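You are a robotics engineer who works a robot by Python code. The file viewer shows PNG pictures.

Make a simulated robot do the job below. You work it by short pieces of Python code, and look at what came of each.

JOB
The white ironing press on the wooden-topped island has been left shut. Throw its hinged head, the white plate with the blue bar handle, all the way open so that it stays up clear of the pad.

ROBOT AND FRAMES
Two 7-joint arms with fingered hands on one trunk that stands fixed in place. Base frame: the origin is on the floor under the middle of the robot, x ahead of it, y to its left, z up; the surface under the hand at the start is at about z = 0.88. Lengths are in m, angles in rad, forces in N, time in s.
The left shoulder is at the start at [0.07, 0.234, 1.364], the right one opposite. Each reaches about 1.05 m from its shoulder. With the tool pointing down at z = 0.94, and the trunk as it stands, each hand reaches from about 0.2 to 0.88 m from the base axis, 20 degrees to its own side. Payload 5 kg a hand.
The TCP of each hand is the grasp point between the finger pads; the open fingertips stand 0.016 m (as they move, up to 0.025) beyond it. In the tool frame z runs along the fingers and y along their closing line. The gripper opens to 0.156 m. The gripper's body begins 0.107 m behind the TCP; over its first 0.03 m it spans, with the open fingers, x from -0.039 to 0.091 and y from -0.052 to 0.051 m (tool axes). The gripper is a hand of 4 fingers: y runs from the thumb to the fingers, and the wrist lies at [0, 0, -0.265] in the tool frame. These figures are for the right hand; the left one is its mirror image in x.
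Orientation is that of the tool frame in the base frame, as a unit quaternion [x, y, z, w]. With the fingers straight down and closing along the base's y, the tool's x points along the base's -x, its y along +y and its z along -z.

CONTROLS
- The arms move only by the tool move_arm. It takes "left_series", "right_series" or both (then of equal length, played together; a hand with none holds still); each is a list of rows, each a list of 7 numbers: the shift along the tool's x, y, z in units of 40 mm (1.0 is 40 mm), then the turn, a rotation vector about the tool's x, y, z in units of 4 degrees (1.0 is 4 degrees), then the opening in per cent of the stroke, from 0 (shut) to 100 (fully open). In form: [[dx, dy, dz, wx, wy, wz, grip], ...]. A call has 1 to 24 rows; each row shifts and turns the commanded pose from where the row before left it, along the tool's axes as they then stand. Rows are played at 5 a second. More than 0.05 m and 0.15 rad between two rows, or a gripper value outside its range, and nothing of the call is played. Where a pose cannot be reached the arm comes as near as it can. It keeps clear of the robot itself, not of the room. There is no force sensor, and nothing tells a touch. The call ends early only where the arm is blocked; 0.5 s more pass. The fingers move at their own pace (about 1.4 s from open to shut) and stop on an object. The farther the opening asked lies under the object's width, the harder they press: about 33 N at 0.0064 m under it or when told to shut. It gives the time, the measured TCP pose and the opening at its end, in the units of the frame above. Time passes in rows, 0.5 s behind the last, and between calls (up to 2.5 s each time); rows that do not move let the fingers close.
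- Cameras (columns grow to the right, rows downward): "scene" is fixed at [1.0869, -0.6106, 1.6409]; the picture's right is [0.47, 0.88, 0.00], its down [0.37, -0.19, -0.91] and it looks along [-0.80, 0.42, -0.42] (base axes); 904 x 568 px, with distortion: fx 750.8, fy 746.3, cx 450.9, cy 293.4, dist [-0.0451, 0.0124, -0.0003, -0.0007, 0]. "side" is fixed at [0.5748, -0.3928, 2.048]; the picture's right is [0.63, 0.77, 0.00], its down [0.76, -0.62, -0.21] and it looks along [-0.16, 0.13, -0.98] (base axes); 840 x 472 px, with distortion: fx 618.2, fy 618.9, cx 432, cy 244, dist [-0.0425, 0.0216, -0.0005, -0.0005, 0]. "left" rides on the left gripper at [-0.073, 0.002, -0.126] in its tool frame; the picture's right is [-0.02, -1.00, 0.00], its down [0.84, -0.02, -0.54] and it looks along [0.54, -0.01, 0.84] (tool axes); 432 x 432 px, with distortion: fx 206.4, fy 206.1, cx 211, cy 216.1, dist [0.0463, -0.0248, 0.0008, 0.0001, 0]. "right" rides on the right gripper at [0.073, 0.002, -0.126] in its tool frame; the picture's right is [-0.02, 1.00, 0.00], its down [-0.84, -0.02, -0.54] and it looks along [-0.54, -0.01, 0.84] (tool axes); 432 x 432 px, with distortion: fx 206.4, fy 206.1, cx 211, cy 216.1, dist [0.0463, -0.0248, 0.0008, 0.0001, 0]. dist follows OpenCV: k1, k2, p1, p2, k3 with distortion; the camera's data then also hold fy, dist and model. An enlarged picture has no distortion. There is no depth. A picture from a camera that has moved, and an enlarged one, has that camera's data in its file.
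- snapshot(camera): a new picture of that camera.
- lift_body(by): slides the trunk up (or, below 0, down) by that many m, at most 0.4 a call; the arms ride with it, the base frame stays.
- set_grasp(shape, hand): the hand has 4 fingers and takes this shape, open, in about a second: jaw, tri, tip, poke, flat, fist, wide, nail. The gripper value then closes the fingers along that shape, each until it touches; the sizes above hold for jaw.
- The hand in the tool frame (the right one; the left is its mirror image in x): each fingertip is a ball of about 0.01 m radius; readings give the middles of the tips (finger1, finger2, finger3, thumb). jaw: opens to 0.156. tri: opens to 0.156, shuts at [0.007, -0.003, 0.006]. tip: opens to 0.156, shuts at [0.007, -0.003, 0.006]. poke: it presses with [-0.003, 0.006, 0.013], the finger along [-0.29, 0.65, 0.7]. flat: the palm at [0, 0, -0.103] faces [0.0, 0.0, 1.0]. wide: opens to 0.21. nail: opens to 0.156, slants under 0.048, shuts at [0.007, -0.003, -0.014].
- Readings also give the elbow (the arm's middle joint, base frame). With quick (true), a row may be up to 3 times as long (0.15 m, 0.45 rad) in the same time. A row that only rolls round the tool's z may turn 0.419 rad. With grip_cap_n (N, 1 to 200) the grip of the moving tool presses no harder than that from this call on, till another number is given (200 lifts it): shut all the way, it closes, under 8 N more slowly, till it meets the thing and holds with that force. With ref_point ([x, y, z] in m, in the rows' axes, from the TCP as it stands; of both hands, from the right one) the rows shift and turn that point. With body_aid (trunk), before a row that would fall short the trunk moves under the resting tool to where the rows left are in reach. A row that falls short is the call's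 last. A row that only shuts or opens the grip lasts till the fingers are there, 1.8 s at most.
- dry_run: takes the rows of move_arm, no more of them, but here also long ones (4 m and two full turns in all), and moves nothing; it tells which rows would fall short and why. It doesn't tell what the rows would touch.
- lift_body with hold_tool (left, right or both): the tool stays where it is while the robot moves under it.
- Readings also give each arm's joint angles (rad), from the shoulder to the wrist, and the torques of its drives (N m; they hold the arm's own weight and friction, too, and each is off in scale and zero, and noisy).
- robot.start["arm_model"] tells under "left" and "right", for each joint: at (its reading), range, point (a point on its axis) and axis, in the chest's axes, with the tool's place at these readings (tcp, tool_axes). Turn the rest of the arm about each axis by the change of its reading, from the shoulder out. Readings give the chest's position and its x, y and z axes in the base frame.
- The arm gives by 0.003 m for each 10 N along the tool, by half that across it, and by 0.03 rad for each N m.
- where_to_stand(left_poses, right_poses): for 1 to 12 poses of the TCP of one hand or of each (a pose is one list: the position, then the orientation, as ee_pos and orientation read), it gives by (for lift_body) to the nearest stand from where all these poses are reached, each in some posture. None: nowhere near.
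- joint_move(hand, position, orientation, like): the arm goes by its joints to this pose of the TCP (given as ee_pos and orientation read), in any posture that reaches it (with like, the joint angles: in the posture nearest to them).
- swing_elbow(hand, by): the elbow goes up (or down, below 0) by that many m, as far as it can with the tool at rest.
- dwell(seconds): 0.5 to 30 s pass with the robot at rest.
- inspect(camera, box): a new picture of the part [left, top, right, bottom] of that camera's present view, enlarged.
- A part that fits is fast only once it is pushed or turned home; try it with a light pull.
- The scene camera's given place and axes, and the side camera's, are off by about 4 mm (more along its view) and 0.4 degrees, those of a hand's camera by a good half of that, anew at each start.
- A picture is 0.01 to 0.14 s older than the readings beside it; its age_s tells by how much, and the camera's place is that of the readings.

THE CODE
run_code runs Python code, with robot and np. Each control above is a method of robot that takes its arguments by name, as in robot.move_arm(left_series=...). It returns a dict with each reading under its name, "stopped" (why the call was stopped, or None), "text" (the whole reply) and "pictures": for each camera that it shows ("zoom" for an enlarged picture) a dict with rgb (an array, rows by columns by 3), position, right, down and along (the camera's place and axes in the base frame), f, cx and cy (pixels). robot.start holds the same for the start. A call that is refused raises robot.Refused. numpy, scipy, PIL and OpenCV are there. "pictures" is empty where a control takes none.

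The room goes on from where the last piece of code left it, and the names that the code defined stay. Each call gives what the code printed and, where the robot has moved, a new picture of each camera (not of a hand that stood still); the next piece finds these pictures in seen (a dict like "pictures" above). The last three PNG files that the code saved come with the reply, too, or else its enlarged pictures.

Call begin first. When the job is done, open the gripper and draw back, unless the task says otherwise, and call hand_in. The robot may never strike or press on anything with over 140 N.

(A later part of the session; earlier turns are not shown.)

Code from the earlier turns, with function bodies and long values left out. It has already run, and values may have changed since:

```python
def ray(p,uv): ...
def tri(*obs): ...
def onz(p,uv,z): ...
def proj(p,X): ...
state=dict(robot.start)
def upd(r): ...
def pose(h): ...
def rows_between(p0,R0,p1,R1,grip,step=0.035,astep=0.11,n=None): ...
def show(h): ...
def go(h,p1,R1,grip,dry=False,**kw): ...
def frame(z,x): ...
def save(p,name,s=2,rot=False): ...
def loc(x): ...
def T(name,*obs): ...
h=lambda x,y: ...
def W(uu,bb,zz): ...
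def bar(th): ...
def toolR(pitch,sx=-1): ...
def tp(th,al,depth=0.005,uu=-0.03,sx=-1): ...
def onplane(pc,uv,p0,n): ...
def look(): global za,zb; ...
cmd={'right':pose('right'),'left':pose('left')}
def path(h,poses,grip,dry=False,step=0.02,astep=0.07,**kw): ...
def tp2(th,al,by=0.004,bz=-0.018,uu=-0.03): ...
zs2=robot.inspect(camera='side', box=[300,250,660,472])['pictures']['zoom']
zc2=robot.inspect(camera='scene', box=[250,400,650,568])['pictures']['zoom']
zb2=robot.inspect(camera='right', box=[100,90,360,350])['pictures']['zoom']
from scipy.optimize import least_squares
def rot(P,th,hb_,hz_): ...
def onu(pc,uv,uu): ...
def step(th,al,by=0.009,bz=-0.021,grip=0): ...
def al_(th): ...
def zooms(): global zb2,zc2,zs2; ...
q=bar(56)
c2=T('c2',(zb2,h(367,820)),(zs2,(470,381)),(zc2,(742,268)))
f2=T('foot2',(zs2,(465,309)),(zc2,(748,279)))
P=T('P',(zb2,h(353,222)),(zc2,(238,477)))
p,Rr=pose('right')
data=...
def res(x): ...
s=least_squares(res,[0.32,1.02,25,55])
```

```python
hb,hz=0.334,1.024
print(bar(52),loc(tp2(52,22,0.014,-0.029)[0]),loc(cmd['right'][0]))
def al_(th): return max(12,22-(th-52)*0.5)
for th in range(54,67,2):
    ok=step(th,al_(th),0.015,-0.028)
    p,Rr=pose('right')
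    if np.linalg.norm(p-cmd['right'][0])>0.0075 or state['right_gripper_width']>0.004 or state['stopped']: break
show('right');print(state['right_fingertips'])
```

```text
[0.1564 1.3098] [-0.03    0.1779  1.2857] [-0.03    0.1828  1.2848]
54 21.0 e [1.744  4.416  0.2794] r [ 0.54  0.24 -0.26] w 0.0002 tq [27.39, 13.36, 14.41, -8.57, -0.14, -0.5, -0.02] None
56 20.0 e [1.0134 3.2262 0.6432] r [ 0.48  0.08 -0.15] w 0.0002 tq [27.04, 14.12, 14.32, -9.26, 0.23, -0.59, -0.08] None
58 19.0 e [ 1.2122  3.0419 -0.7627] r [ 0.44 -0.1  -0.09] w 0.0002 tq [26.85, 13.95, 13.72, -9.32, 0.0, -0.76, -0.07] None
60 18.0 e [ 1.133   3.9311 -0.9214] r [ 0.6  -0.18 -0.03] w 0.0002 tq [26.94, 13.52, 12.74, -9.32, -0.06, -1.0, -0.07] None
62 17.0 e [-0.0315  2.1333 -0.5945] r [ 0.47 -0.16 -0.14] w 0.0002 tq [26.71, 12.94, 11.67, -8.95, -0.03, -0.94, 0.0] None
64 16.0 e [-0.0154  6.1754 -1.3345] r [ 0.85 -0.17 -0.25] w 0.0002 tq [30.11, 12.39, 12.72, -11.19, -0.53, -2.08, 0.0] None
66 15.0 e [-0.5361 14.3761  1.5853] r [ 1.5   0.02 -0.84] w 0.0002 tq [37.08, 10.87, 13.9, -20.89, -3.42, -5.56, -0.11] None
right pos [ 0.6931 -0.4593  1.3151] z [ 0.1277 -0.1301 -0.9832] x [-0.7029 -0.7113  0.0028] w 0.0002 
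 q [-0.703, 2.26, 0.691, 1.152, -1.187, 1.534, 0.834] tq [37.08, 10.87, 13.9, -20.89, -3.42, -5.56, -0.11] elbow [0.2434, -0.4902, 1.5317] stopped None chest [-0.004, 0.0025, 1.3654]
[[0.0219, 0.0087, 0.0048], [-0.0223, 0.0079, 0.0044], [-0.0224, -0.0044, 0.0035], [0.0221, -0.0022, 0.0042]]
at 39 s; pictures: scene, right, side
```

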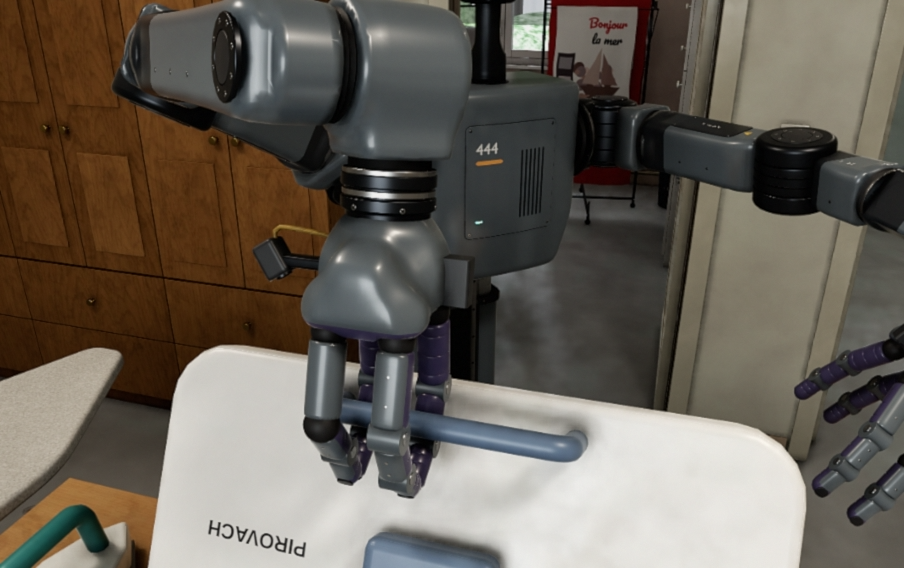

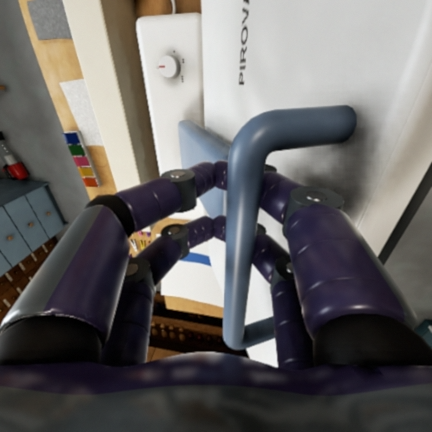

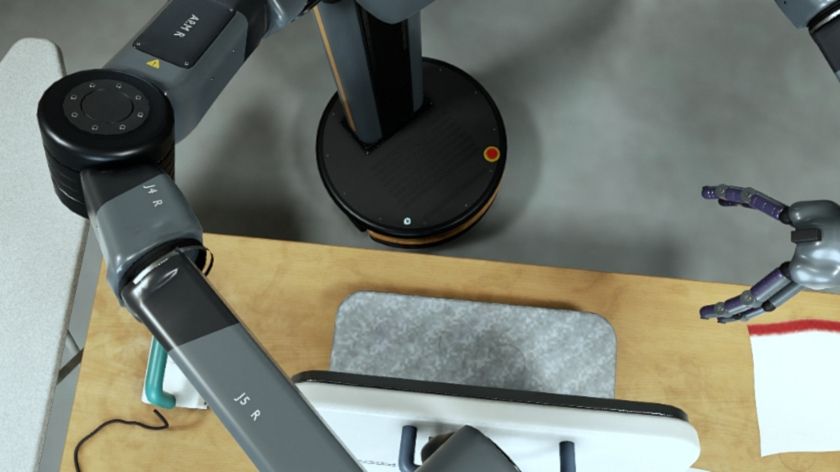

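```python
def headpic():
    return robot.inspect(camera='scene', box=[140,320,640,568])['pictures']['zoom']
A=headpic()
step(64,17,0.015,-0.028);B=headpic()
step(62,19,0.015,-0.028);C=headpic()
step(60,21,0.015,-0.028);D=headpic()
def letter(pz):
    g=pz['rgb'].astype(float).mean(2)
    sub=g[340:450,90:330];m=np.clip(np.median(sub)-sub-40,0,None)
    yy,xx=np.mgrid[340:450,90:330]
    return (xx*m).sum()/m.sum(),(yy*m).sum()/m.sum()
def ang(pz):
    uv=letter(pz)
    s=least_squares(lambda x:proj(pz,rot([x[1],0.1205,1.013],x[0],hb,hz))[0]-np.array(uv),[60,-0.146])
    return np.round(uv,1),s.x
for X in (A,B,C,D): print(ang(X))
save(A,'a.png',1);save(D,'b.png',1)
```

```text
64 17 e [1.0243 3.4459 0.0812] r [ 1.18 -0.07 -0.32] w 0.0002 tq [28.04, 12.66, 12.14, -9.98, -0.19, -0.98, -0.03] None
62 19 e [ 1.3827  1.2198 -0.762 ] r [ 0.46 -0.11 -0.17] w 0.0002 tq [25.46, 13.22, 12.34, -6.87, 1.05, 0.03, 0.08] None
60 21 e [ 0.8357  0.8241 -1.4703] r [ 0.2  -0.09 -0.17] w 0.0002 tq [24.53, 14.3, 12.67, -5.28, 1.21, 0.37, -0.12] None
(array([144.5, 446.3]), array([57.4688, -0.1929]))
(array([144.4, 446.3]), array([57.4723, -0.1929]))
(array([144.5, 446.3]), array([57.4672, -0.1929]))
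(array([146.5, 446.2]), array([57.145 , -0.1926]))
at 41 s; pictures: scene, right, left, side, a.png, b.png
```

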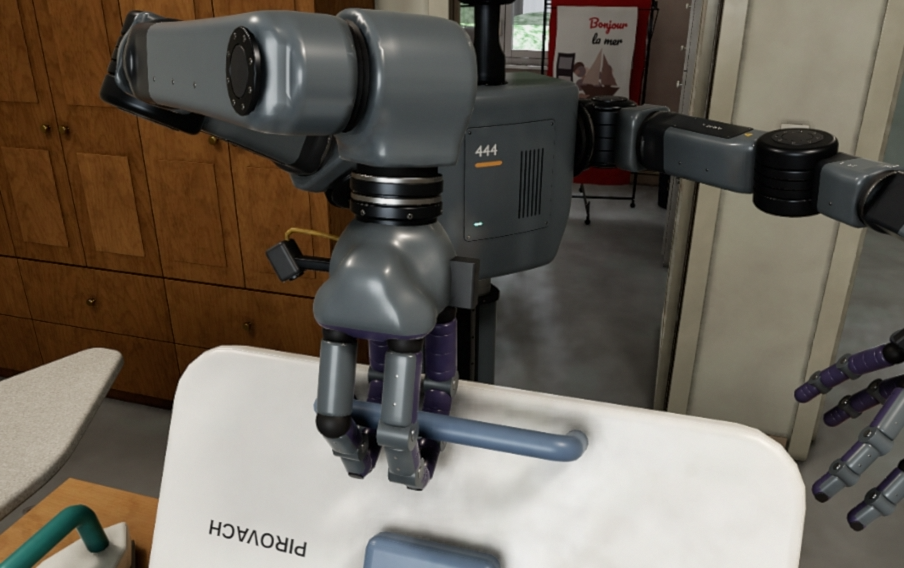

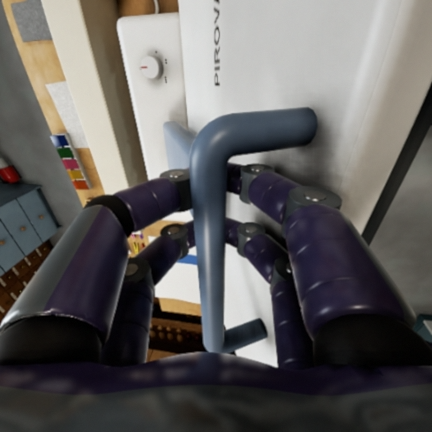

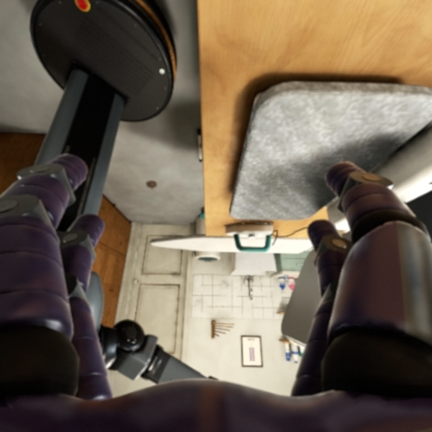

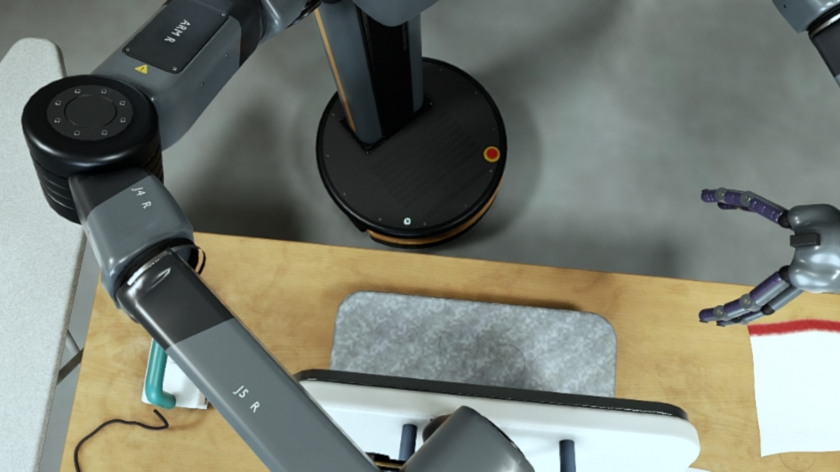

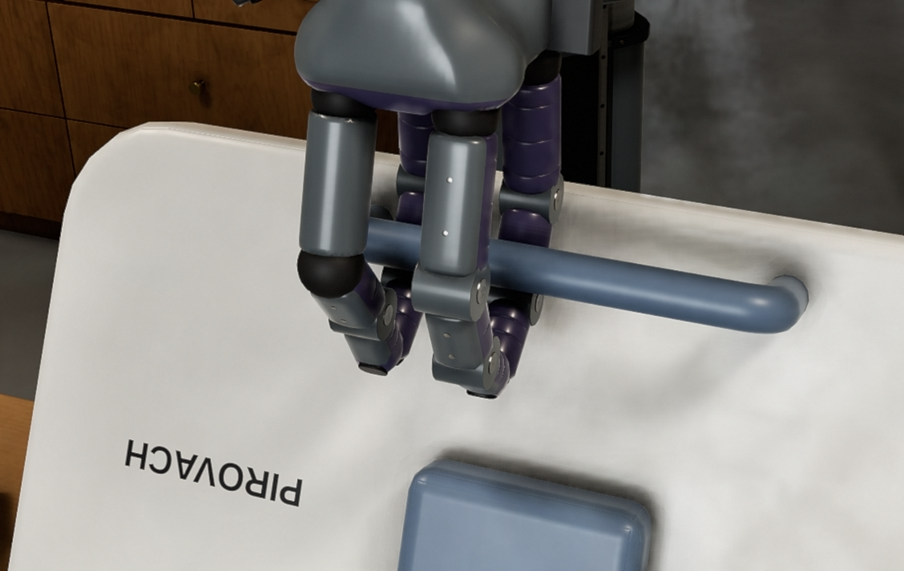

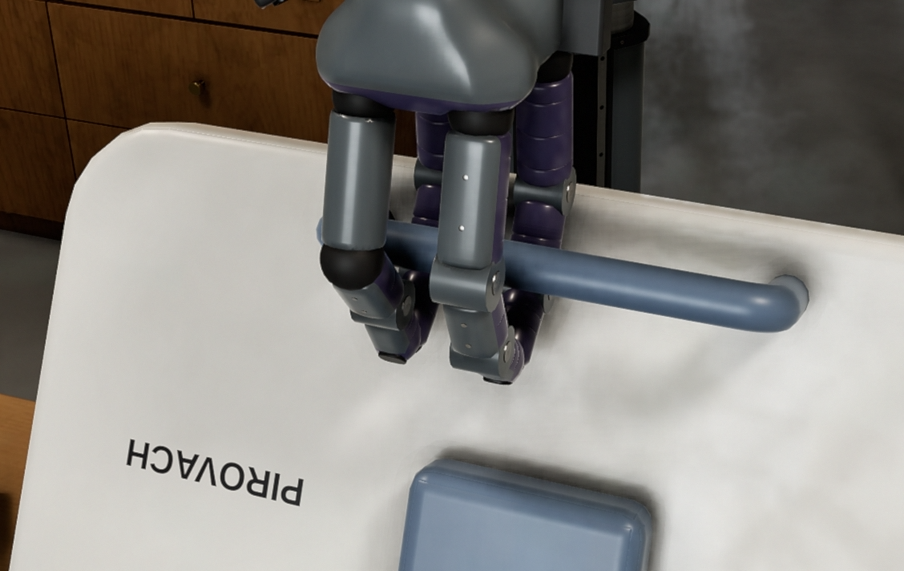

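```python
step(62,20,0.015,-0.028)
zooms()
print(ang(headpic()))
```

```text
62 20 e [ 1.0298  0.8335 -0.9179] r [ 0.48 -0.14 -0.27] w 0.0002 tq [26.45, 13.07, 11.36, -6.02, 0.88, -0.12, -0.01] None
(array([146.4, 446.2]), array([57.1292, -0.1926]))
at 42 s; pictures: scene, right, side, a.png, b.png, c.png
```

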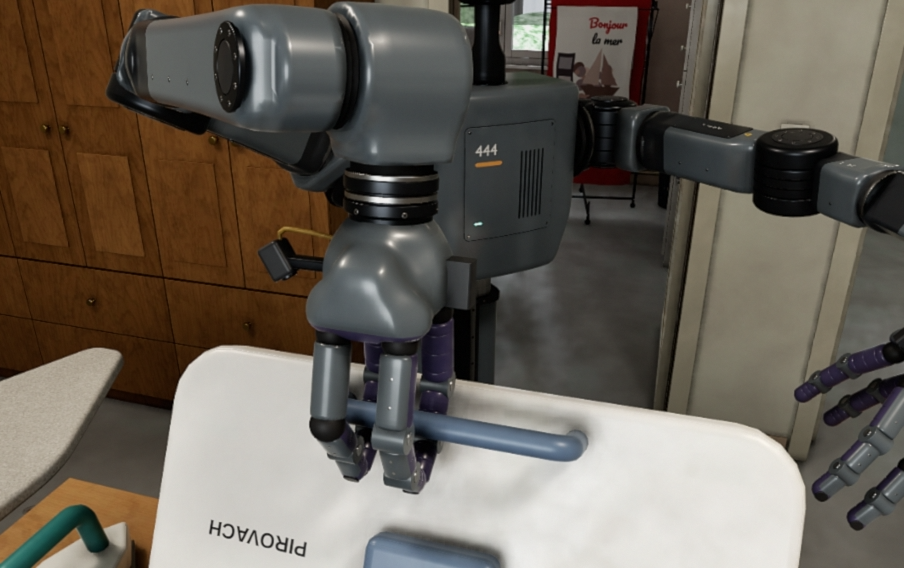

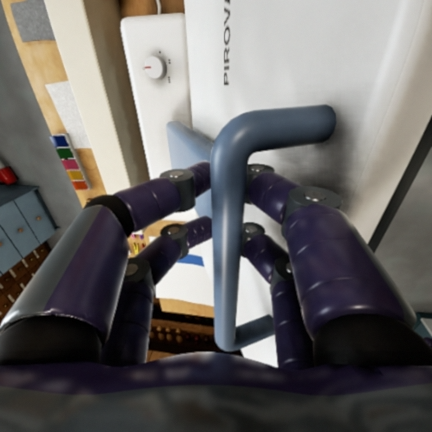

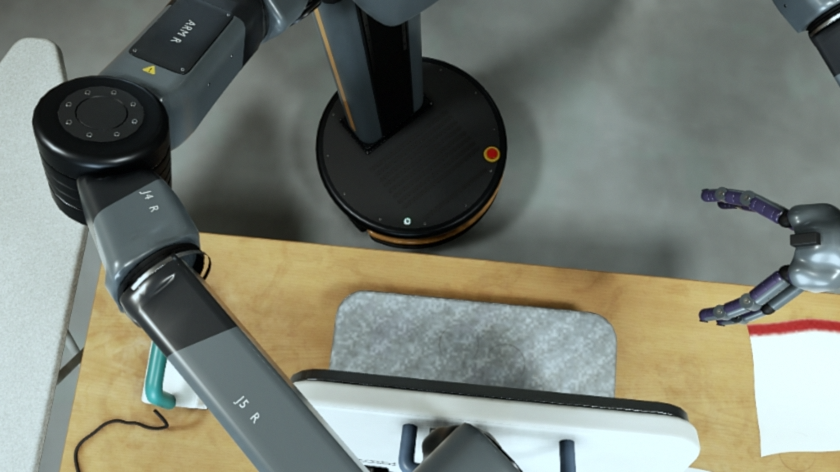

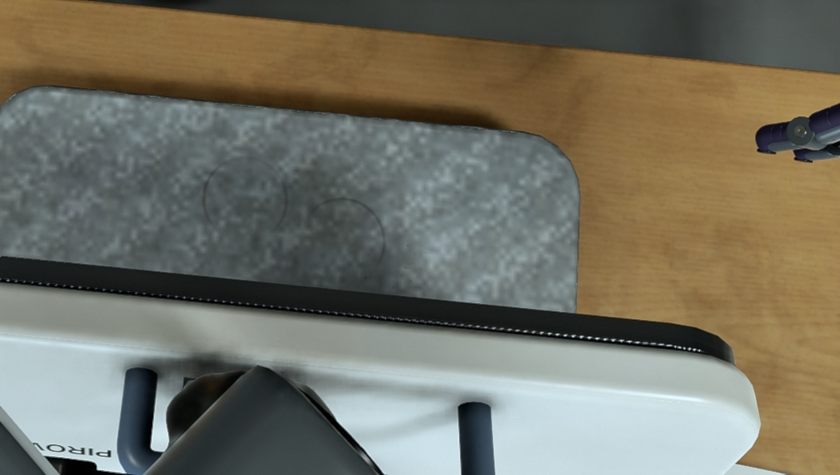

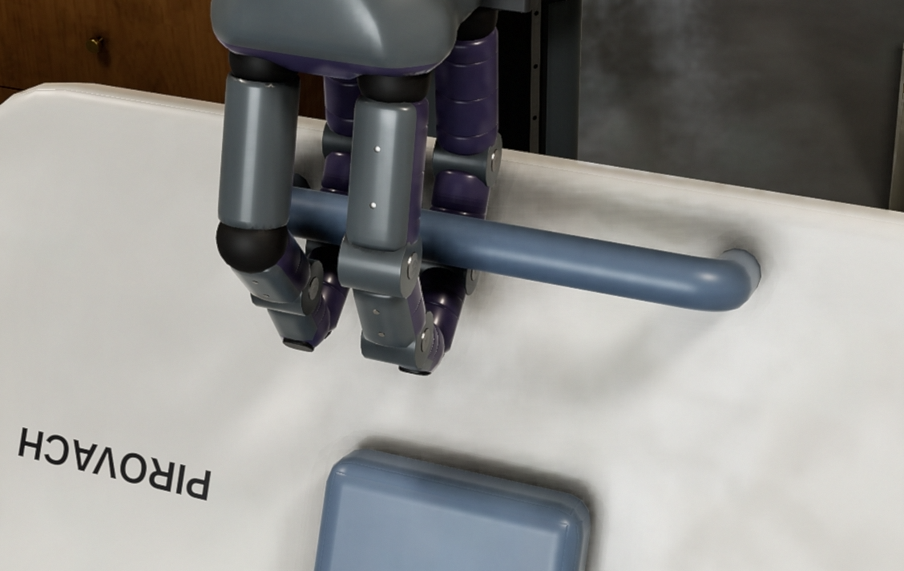

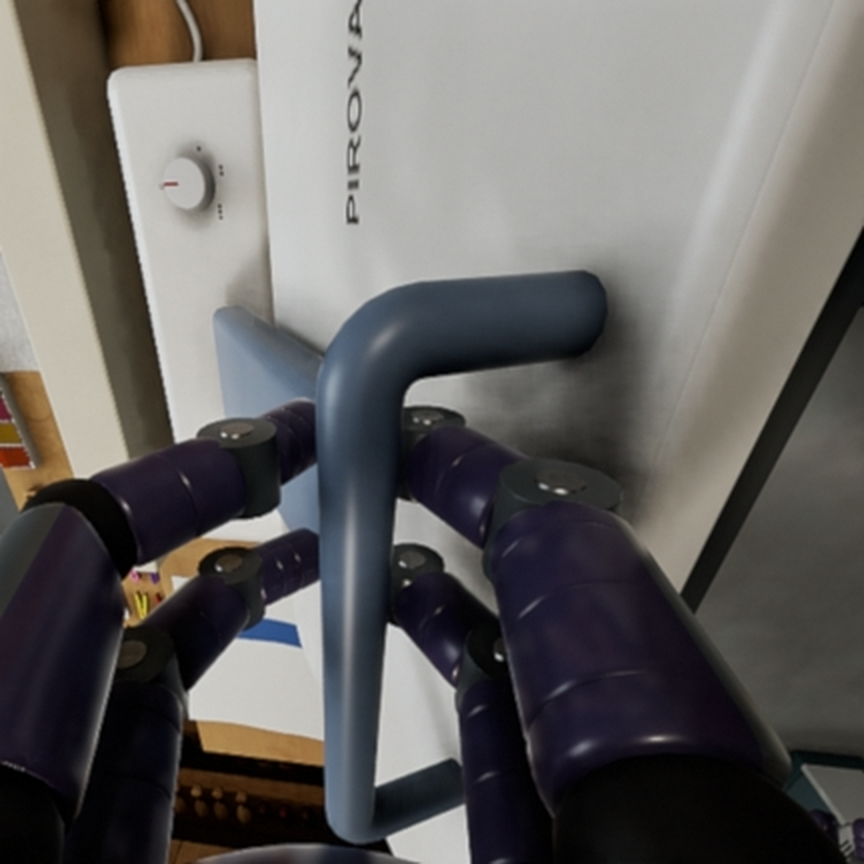

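```python
c2=T('c2',(zb2,h(350,818)),(zc2,(724,283)))
f1=T('f1',(zb2,h(585,312)),(zs2,(141,376)))
p,Rr=pose('right');print('in tool',Rr.inv().apply(c2-p),'model',bar(62),bar(63))
for uv in [(360,400),(356,600),(352,760)]:
    pass
BQ=loc(c2)[1:]
def tq(pitch,by,bz):
    Rr=toolR(pitch);return W(-0.03,*BQ)-Rr.apply([0,by,bz]),Rr
r=path('right',[tq(82+18*s,0.010-0.005*s,-0.031+0.007*s) for s in np.linspace(0,1,7)[1:]]+[tq(100,0.005,-0.024+-0.0)]+[tq(100,0.003,0.04)],0,dry=True)
```

```text
c2 [ 0.7636 -0.3534  1.3404] loc [0.0951 0.21   1.3404] [0.0022, 0.0022]
f1 [ 0.6051 -0.4496  1.3211] loc [-0.0854  0.1675  1.3211] [0.0008, 0.0008]
in tool [-0.1262  0.0115 -0.0308] model [0.2087 1.3362] [0.2142 1.3384]
11 every row is in reach
right fingertips at the last pose, as now bent (base frame): [[0.658, -0.457, 1.377], [0.689, -0.425, 1.377], [0.697, -0.434, 1.376], [0.665, -0.464, 1.376]]
at 42 s; pictures: scene, side
```

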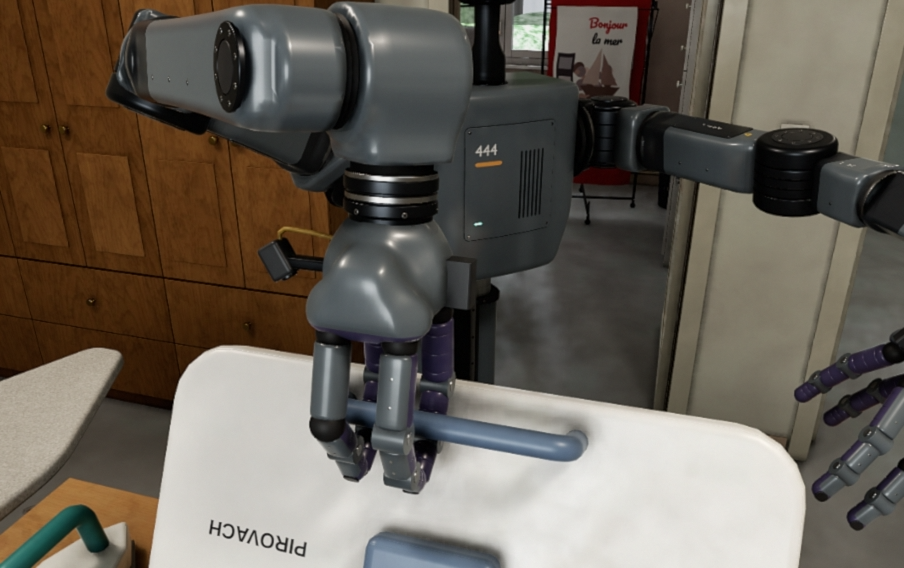

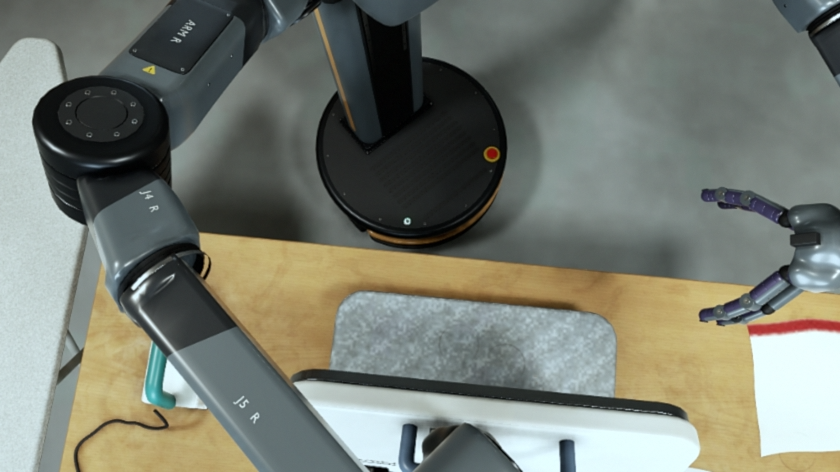

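```python
r=path('right',[tq(82+18*s,0.011-0.005*s,-0.031+0.008*s) for s in np.linspace(0,1,11)[1:]],0)
print(ang(headpic()))
for by in (0.009,0.012,0.014):
    r=path('right',[tq(100,by,-0.022)],0)
    a=ang(headpic());print(a)
    if a[0][0]<144.7: break
```

```text
right pos [ 0.6741 -0.4408  1.3187] z [-0.119   0.1212 -0.9855] x [-0.7091 -0.7051 -0.0011] w 0.0002 
 q [-0.866, 2.344, 0.735, 0.873, -0.922, 1.798, 0.705] tq [28.03, 11.44, 9.77, -6.71, 1.38, 0.39, -0.06] elbow [0.2851, -0.4684, 1.5139] stopped None chest [0.0011, 0.0003, 1.3642]
 loc [-0.03    0.2096  1.3187] err(tool) [ 0.      0.0026 -0.0016] rot err deg [ 0.2205 -0.0065 -0.3285]
(array([146.3, 446.2]), array([57.1357, -0.1927]))
right pos [ 0.6749 -0.4444  1.3175] z [-0.119   0.1212 -0.9855] x [-0.7091 -0.7051 -0.0011] w 0.0002 
 q [-0.874, 2.351, 0.735, 0.853, -0.918, 1.799, 0.695] tq [29.14, 10.52, 9.7, -6.67, 1.23, 0.23, 0.02] elbow [0.2876, -0.4693, 1.5143] stopped None chest [0.0007, 0.0001, 1.3642]
 loc [-0.032   0.2127  1.3175] err(tool) [0.002  0.0024 0.0001] rot err deg [ 0.2205 -0.0065 -0.3285]
(array([146.3, 446.2]), array([57.137 , -0.1927]))
right pos [ 0.6779 -0.4456  1.3193] z [-0.119   0.1212 -0.9855] x [-0.7091 -0.7051 -0.0011] w 0.0002 
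 q [-0.88, 2.356, 0.733, 0.84, -0.915, 1.801, 0.686] tq [28.99, 10.71, 8.58, -7.19, 1.25, 0.34, 0.03] elbow [0.2886, -0.4677, 1.5141] stopped None chest [0.0009, 0.0, 1.3642]
 loc [-0.0307  0.2157  1.3193] err(tool) [ 0.0007  0.0028 -0.0022] rot err deg [ 0.2205 -0.0065 -0.3285]
(array([146.3, 446.2]), array([57.1362, -0.1927]))
right pos [ 0.6794 -0.4464  1.3178] z [-0.119   0.1212 -0.9855] x [-0.7091 -0.7051 -0.0011] w 0.0002 
 q [-0.885, 2.361, 0.731, 0.827, -0.913, 1.803, 0.679] tq [29.65, 10.71, 9.36, -7.04, 1.17, -0.11, -0.03] elbow [0.292, -0.4655, 1.512] stopped None chest [0.0006, 0.0002, 1.3642]
 loc [-0.0302  0.2173  1.3178] err(tool) [ 0.0002  0.0029 -0.001 ] rot err deg [ 0.2205 -0.0065 -0.3285]
(array([146.3, 446.2]), array([57.139 , -0.1927]))
at 47 s; pictures: scene, right, side, 103_zoom.png, 105_zoom.png, 107_zoom.png
```

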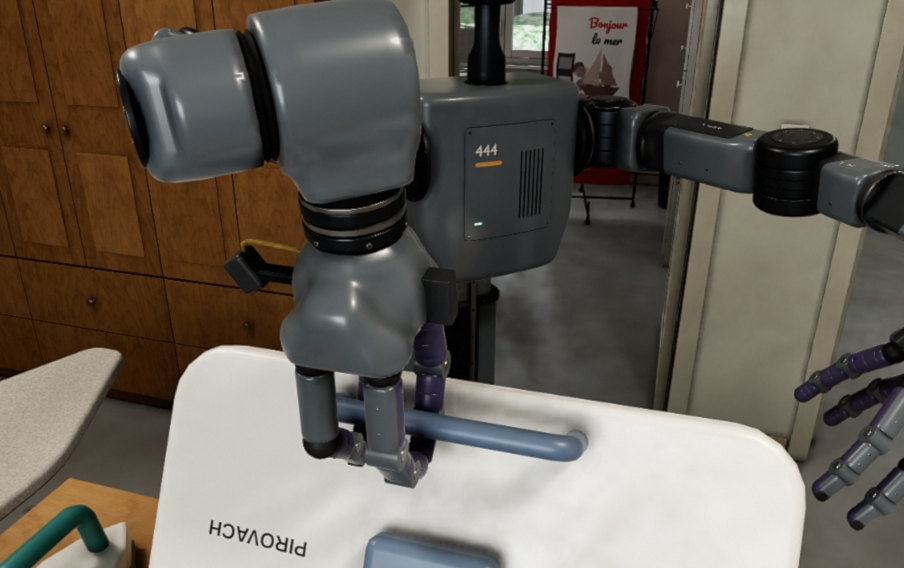

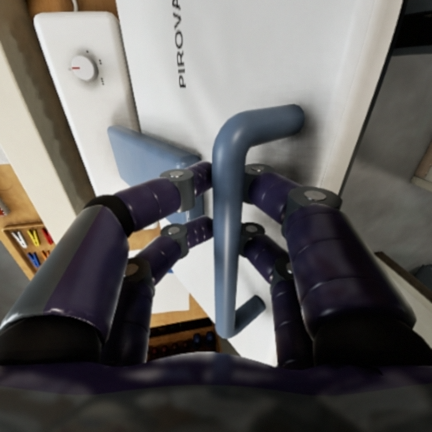

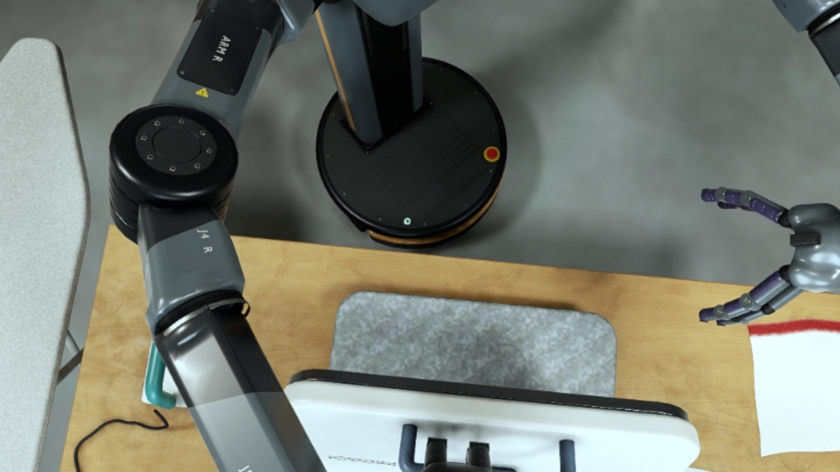

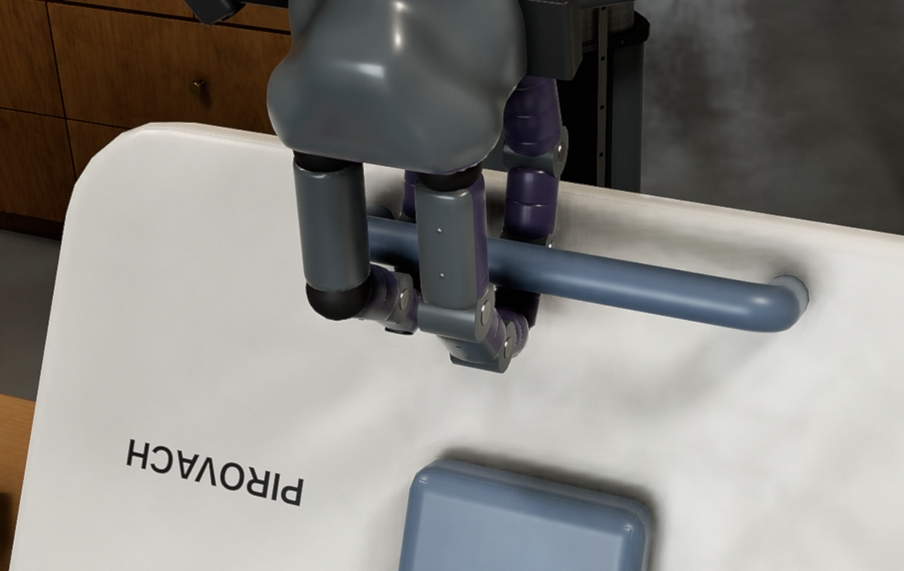

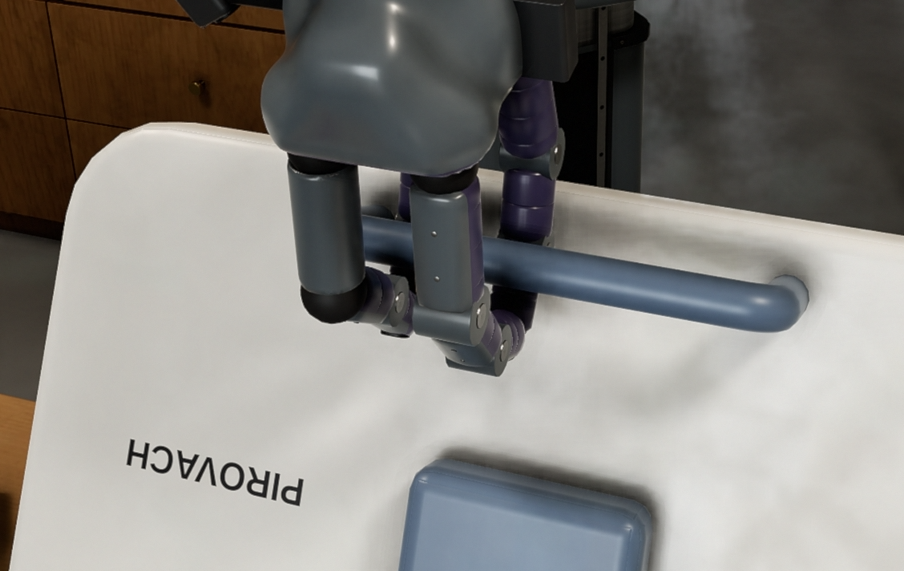

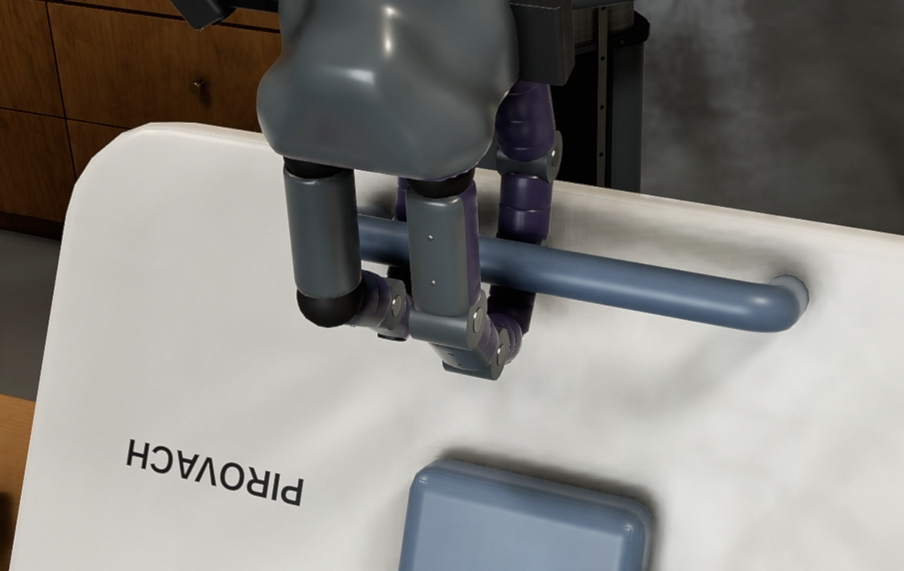

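```python
for by in (0.0165,0.019,0.021):
    r=path('right',[tq(100,by,-0.022)],0)
    a=ang(headpic());print(a)
    if a[0][0]<144.7: break
```

```text
right pos [ 0.6797 -0.4491  1.317 ] z [-0.119   0.1212 -0.9855] x [-0.7091 -0.7051 -0.0011] w 0.0002 
 q [-0.89, 2.365, 0.731, 0.82, -0.911, 1.803, 0.675] tq [29.64, 10.52, 8.86, -6.86, 0.99, -0.67, -0.03] elbow [0.2916, -0.4641, 1.5096] stopped None chest [0.0001, 0.0004, 1.3642]
 loc [-0.0319  0.2194  1.317 ] err(tool) [ 0.0019  0.0032 -0.0006] rot err deg [ 0.2205 -0.0065 -0.3285]
(array([146.2, 446.2]), array([57.1438, -0.1927]))
right pos [ 0.681  -0.449   1.3185] z [-0.119   0.1212 -0.9855] x [-0.7091 -0.7051 -0.0011] w 0.0002 
 q [-0.894, 2.367, 0.73, 0.813, -0.909, 1.803, 0.67] tq [29.06, 9.76, 8.3, -8.71, 0.47, -1.06, -0.04] elbow [0.2945, -0.4654, 1.5149] stopped None chest [-0.0009, 0.0014, 1.3638]
 loc [-0.0309  0.2203  1.3185] err(tool) [ 0.0009  0.0051 -0.0022] rot err deg [ 0.2205 -0.0065 -0.3285]
(array([146.1, 446.2]), array([57.1632, -0.1927]))
right pos [ 0.6818 -0.45    1.3177] z [-0.1183  0.1194 -0.9858] x [-0.7091 -0.7051 -0.0003] w 0.0002 
 q [-0.897, 2.37, 0.73, 0.805, -0.908, 1.803, 0.665] tq [28.08, 9.97, 7.93, -9.08, 0.38, -1.17, -0.06] elbow [0.2934, -0.4641, 1.5122] stopped None chest [-0.0009, 0.0012, 1.3638]
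 loc [-0.031   0.2215  1.3177] err(tool) [ 0.001   0.0057 -0.0017] rot err deg [ 0.3262  0.0368 -0.3247]
(array([144.9, 446.3]), array([57.3945, -0.1928]))
at 48 s; pictures: scene, side, 110_zoom.png, 112_zoom.png, 114_zoom.png
```

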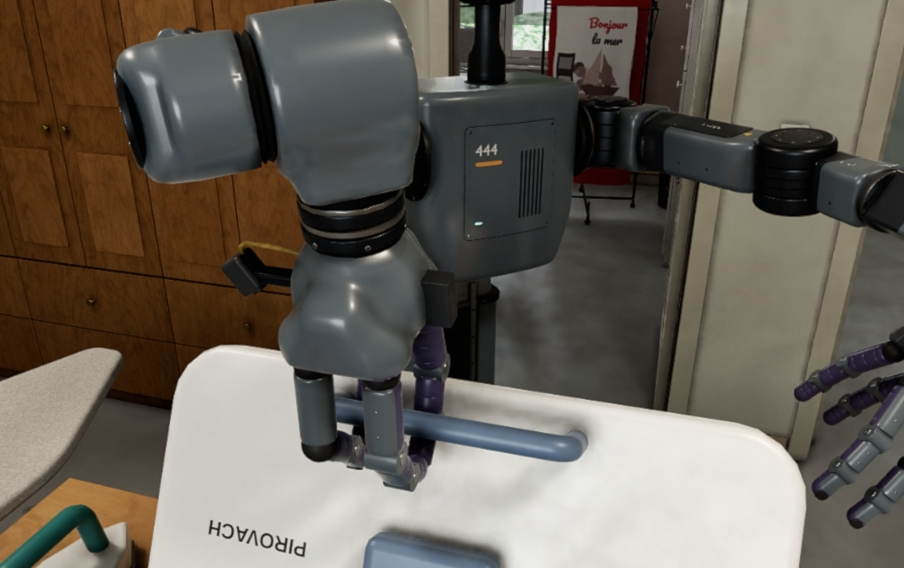

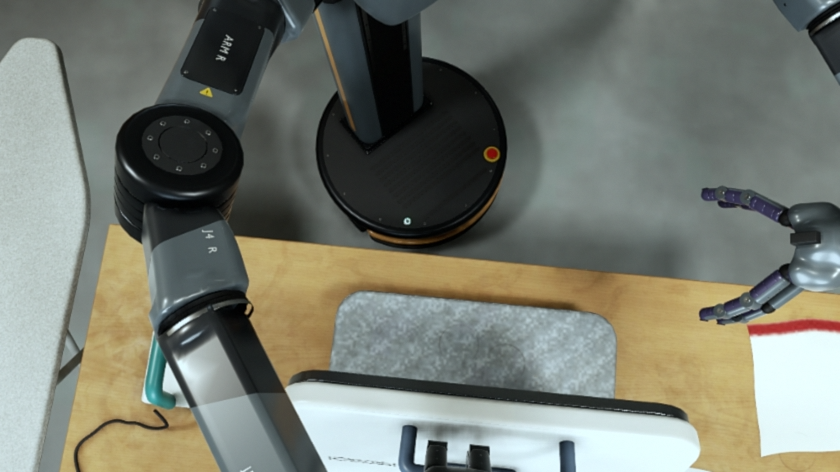

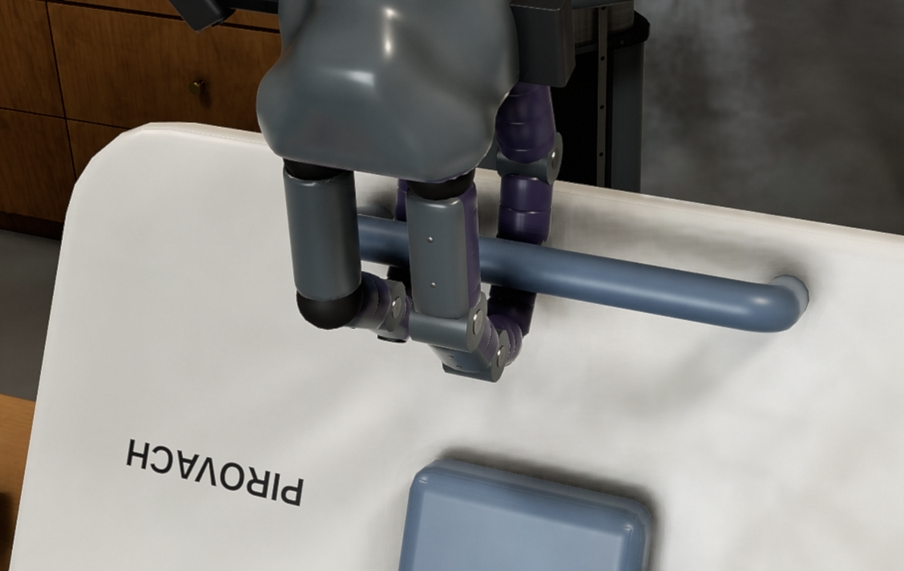

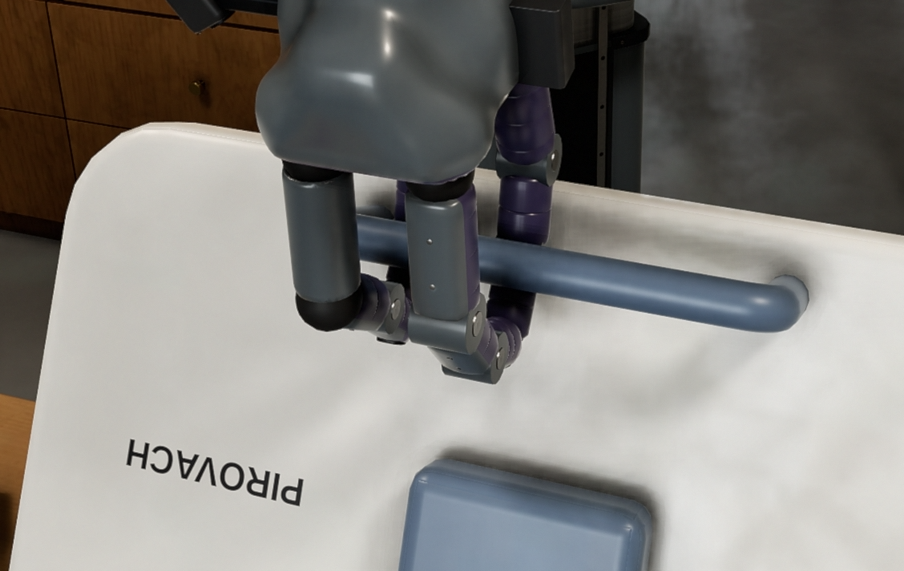

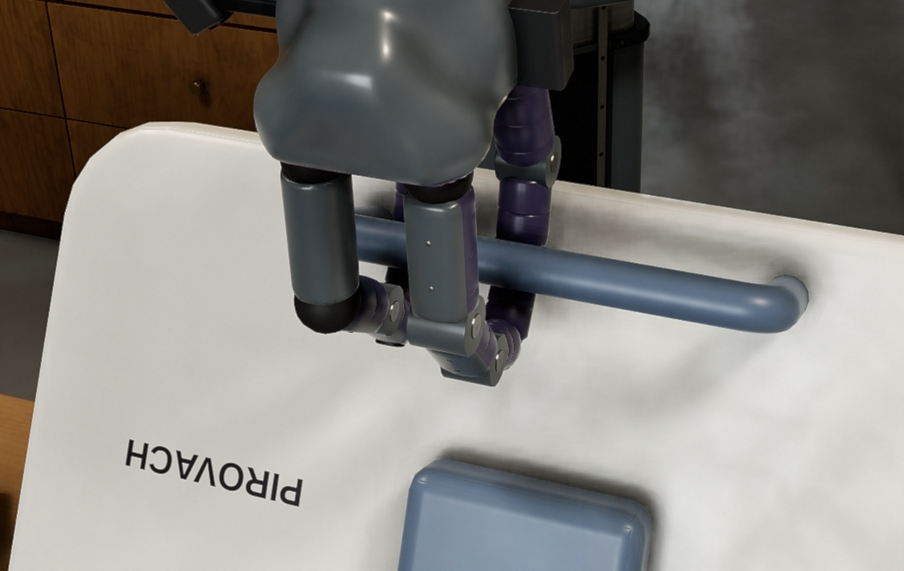

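```python
for by in (0.0235,0.026):
    r=path('right',[tq(100,by,-0.022)],0)
    a=ang(headpic());print(a)
save(headpic(),'a.png',1)
```

```text
right pos [ 0.6827 -0.4493  1.319 ] z [-0.1149  0.1165 -0.9865] x [-0.7091 -0.7051 -0.0007] w 0.0002 
 q [-0.901, 2.374, 0.728, 0.794, -0.908, 1.805, 0.66] tq [30.13, 8.73, 8.06, -9.67, 0.07, -1.85, 0.05] elbow [0.2948, -0.4616, 1.5144] stopped None chest [-0.0013, 0.0019, 1.3642]
 loc [-0.0299  0.2217  1.319 ] err(tool) [-0.0001  0.0083 -0.003 ] rot err deg [ 0.5808  0.0176 -0.3264]
(array([144.3, 446.3]), array([57.4797, -0.1929]))
right pos [ 0.6831 -0.4496  1.319 ] z [-0.1131  0.1173 -0.9866] x [-0.7092 -0.705  -0.0025] w 0.0002 
 q [-0.906, 2.377, 0.726, 0.787, -0.906, 1.803, 0.653] tq [30.99, 7.55, 7.43, -11.4, -0.5, -2.99, -0.04] elbow [0.2983, -0.4622, 1.5103] stopped None chest [-0.0028, 0.0025, 1.3631]
 loc [-0.0298  0.2222  1.319 ] err(tool) [-0.0002  0.0103 -0.003 ] rot err deg [ 0.6241 -0.0881 -0.3357]
(array([144.3, 446.3]), array([57.4818, -0.1929]))
at 49 s; pictures: scene, side, a.png
```

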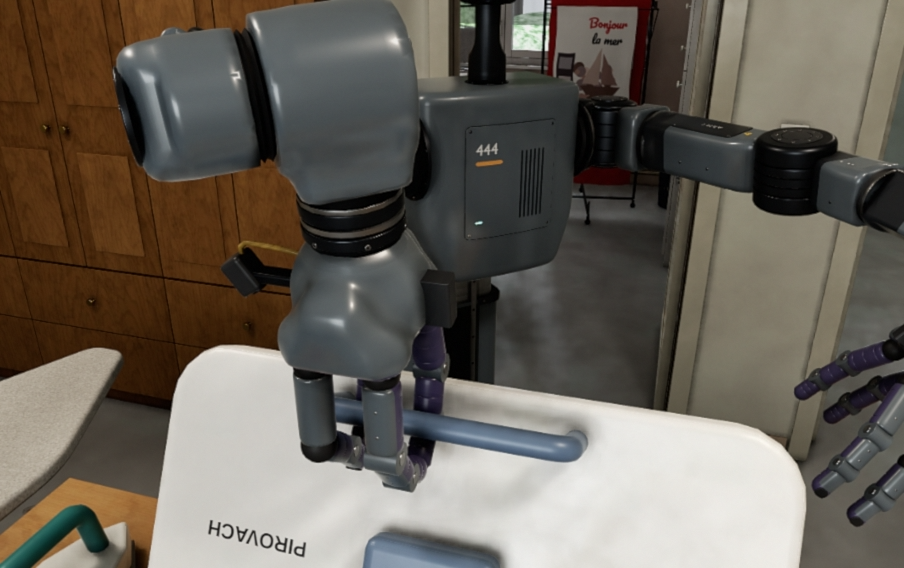

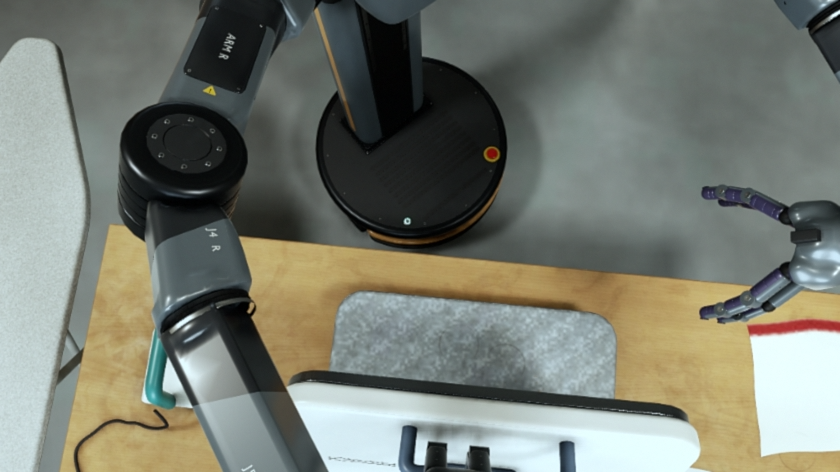

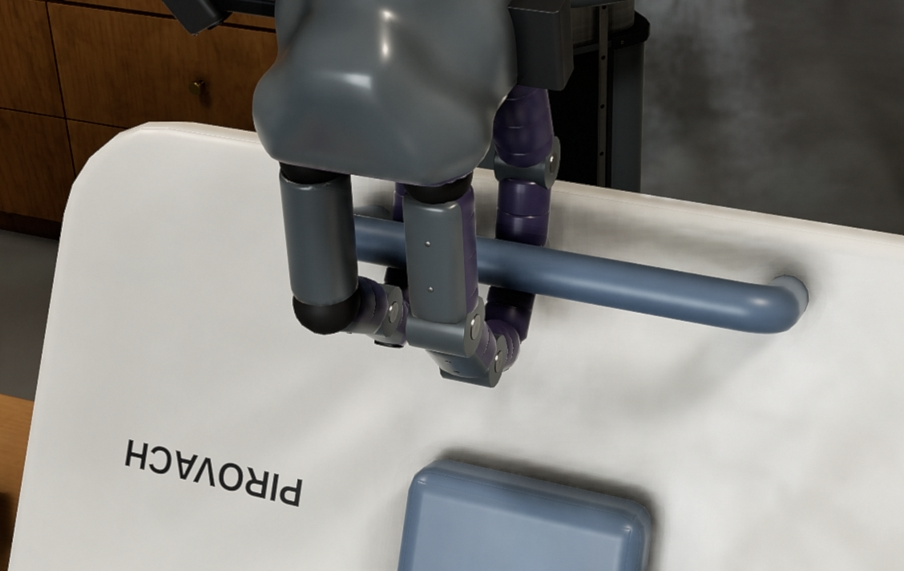

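```python
r=path('right',[tq(100,0.010,-0.022)],0,step=0.006)
r=path('right',[cmd['right']],19)
r=path('right',[tq(100,0.006,-0.010)],19,step=0.005)
print(ang(headpic()),state['right_fingertips'])
save(robot.inspect(camera='right', box=[100,90,360,350])['pictures']['zoom'],'a.png')
```

```text
right pos [ 0.6769 -0.4451  1.3186] z [-0.1189  0.1214 -0.9855] x [-0.7104 -0.7038 -0.0009] w 0.0002 
 q [-0.883, 2.344, 0.756, 0.85, -0.935, 1.806, 0.695] tq [28.21, 11.53, 9.6, -6.79, 1.37, 0.4, -0.04] elbow [0.286, -0.4685, 1.5118] stopped None chest [0.0005, -0.0003, 1.3629]
 loc [-0.0311  0.2146  1.3186] err(tool) [ 0.0011  0.0017 -0.0013] rot err deg [ 0.2168 -0.0157 -0.2229]
right pos [ 0.6766 -0.4449  1.3186] z [-0.1189  0.1214 -0.9855] x [-0.7104 -0.7038 -0.0009] w 0.0299 
 q [-0.883, 2.346, 0.756, 0.85, -0.934, 1.806, 0.695] tq [29.64, 10.94, 9.62, -6.4, 1.27, 0.34, 0.04] elbow [0.286, -0.4685, 1.5118] stopped None chest [0.0002, -0.0003, 1.3629]
 loc [-0.0311  0.2142  1.3186] err(tool) [ 0.0011  0.002  -0.0013] rot err deg [ 0.2168 -0.0157 -0.2229]
right pos [ 0.6757 -0.4443  1.3308] z [-0.1189  0.1214 -0.9855] x [-0.7104 -0.7038 -0.0009] w 0.0301 
 q [-0.873, 2.36, 0.754, 0.831, -0.927, 1.826, 0.691] tq [29.14, 10.26, 9.12, -6.44, 1.29, 0.2, -0.02] elbow [0.2893, -0.4691, 1.5144] stopped None chest [0.0003, -0.0003, 1.3629]
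 loc [-0.0314  0.2132  1.3308] err(tool) [ 0.0014  0.0012 -0.0011] rot err deg [ 0.2168 -0.0157 -0.2229]
(array([144.4, 446.3]), array([57.4727, -0.1929])) [[0.022, 0.0242, 0.0064], [-0.0215, 0.0236, 0.0068], [-0.0221, -0.0242, 0.0061], [0.0214, -0.0242, 0.0057]]
at 52 s; pictures: scene, right, side, a.png
```

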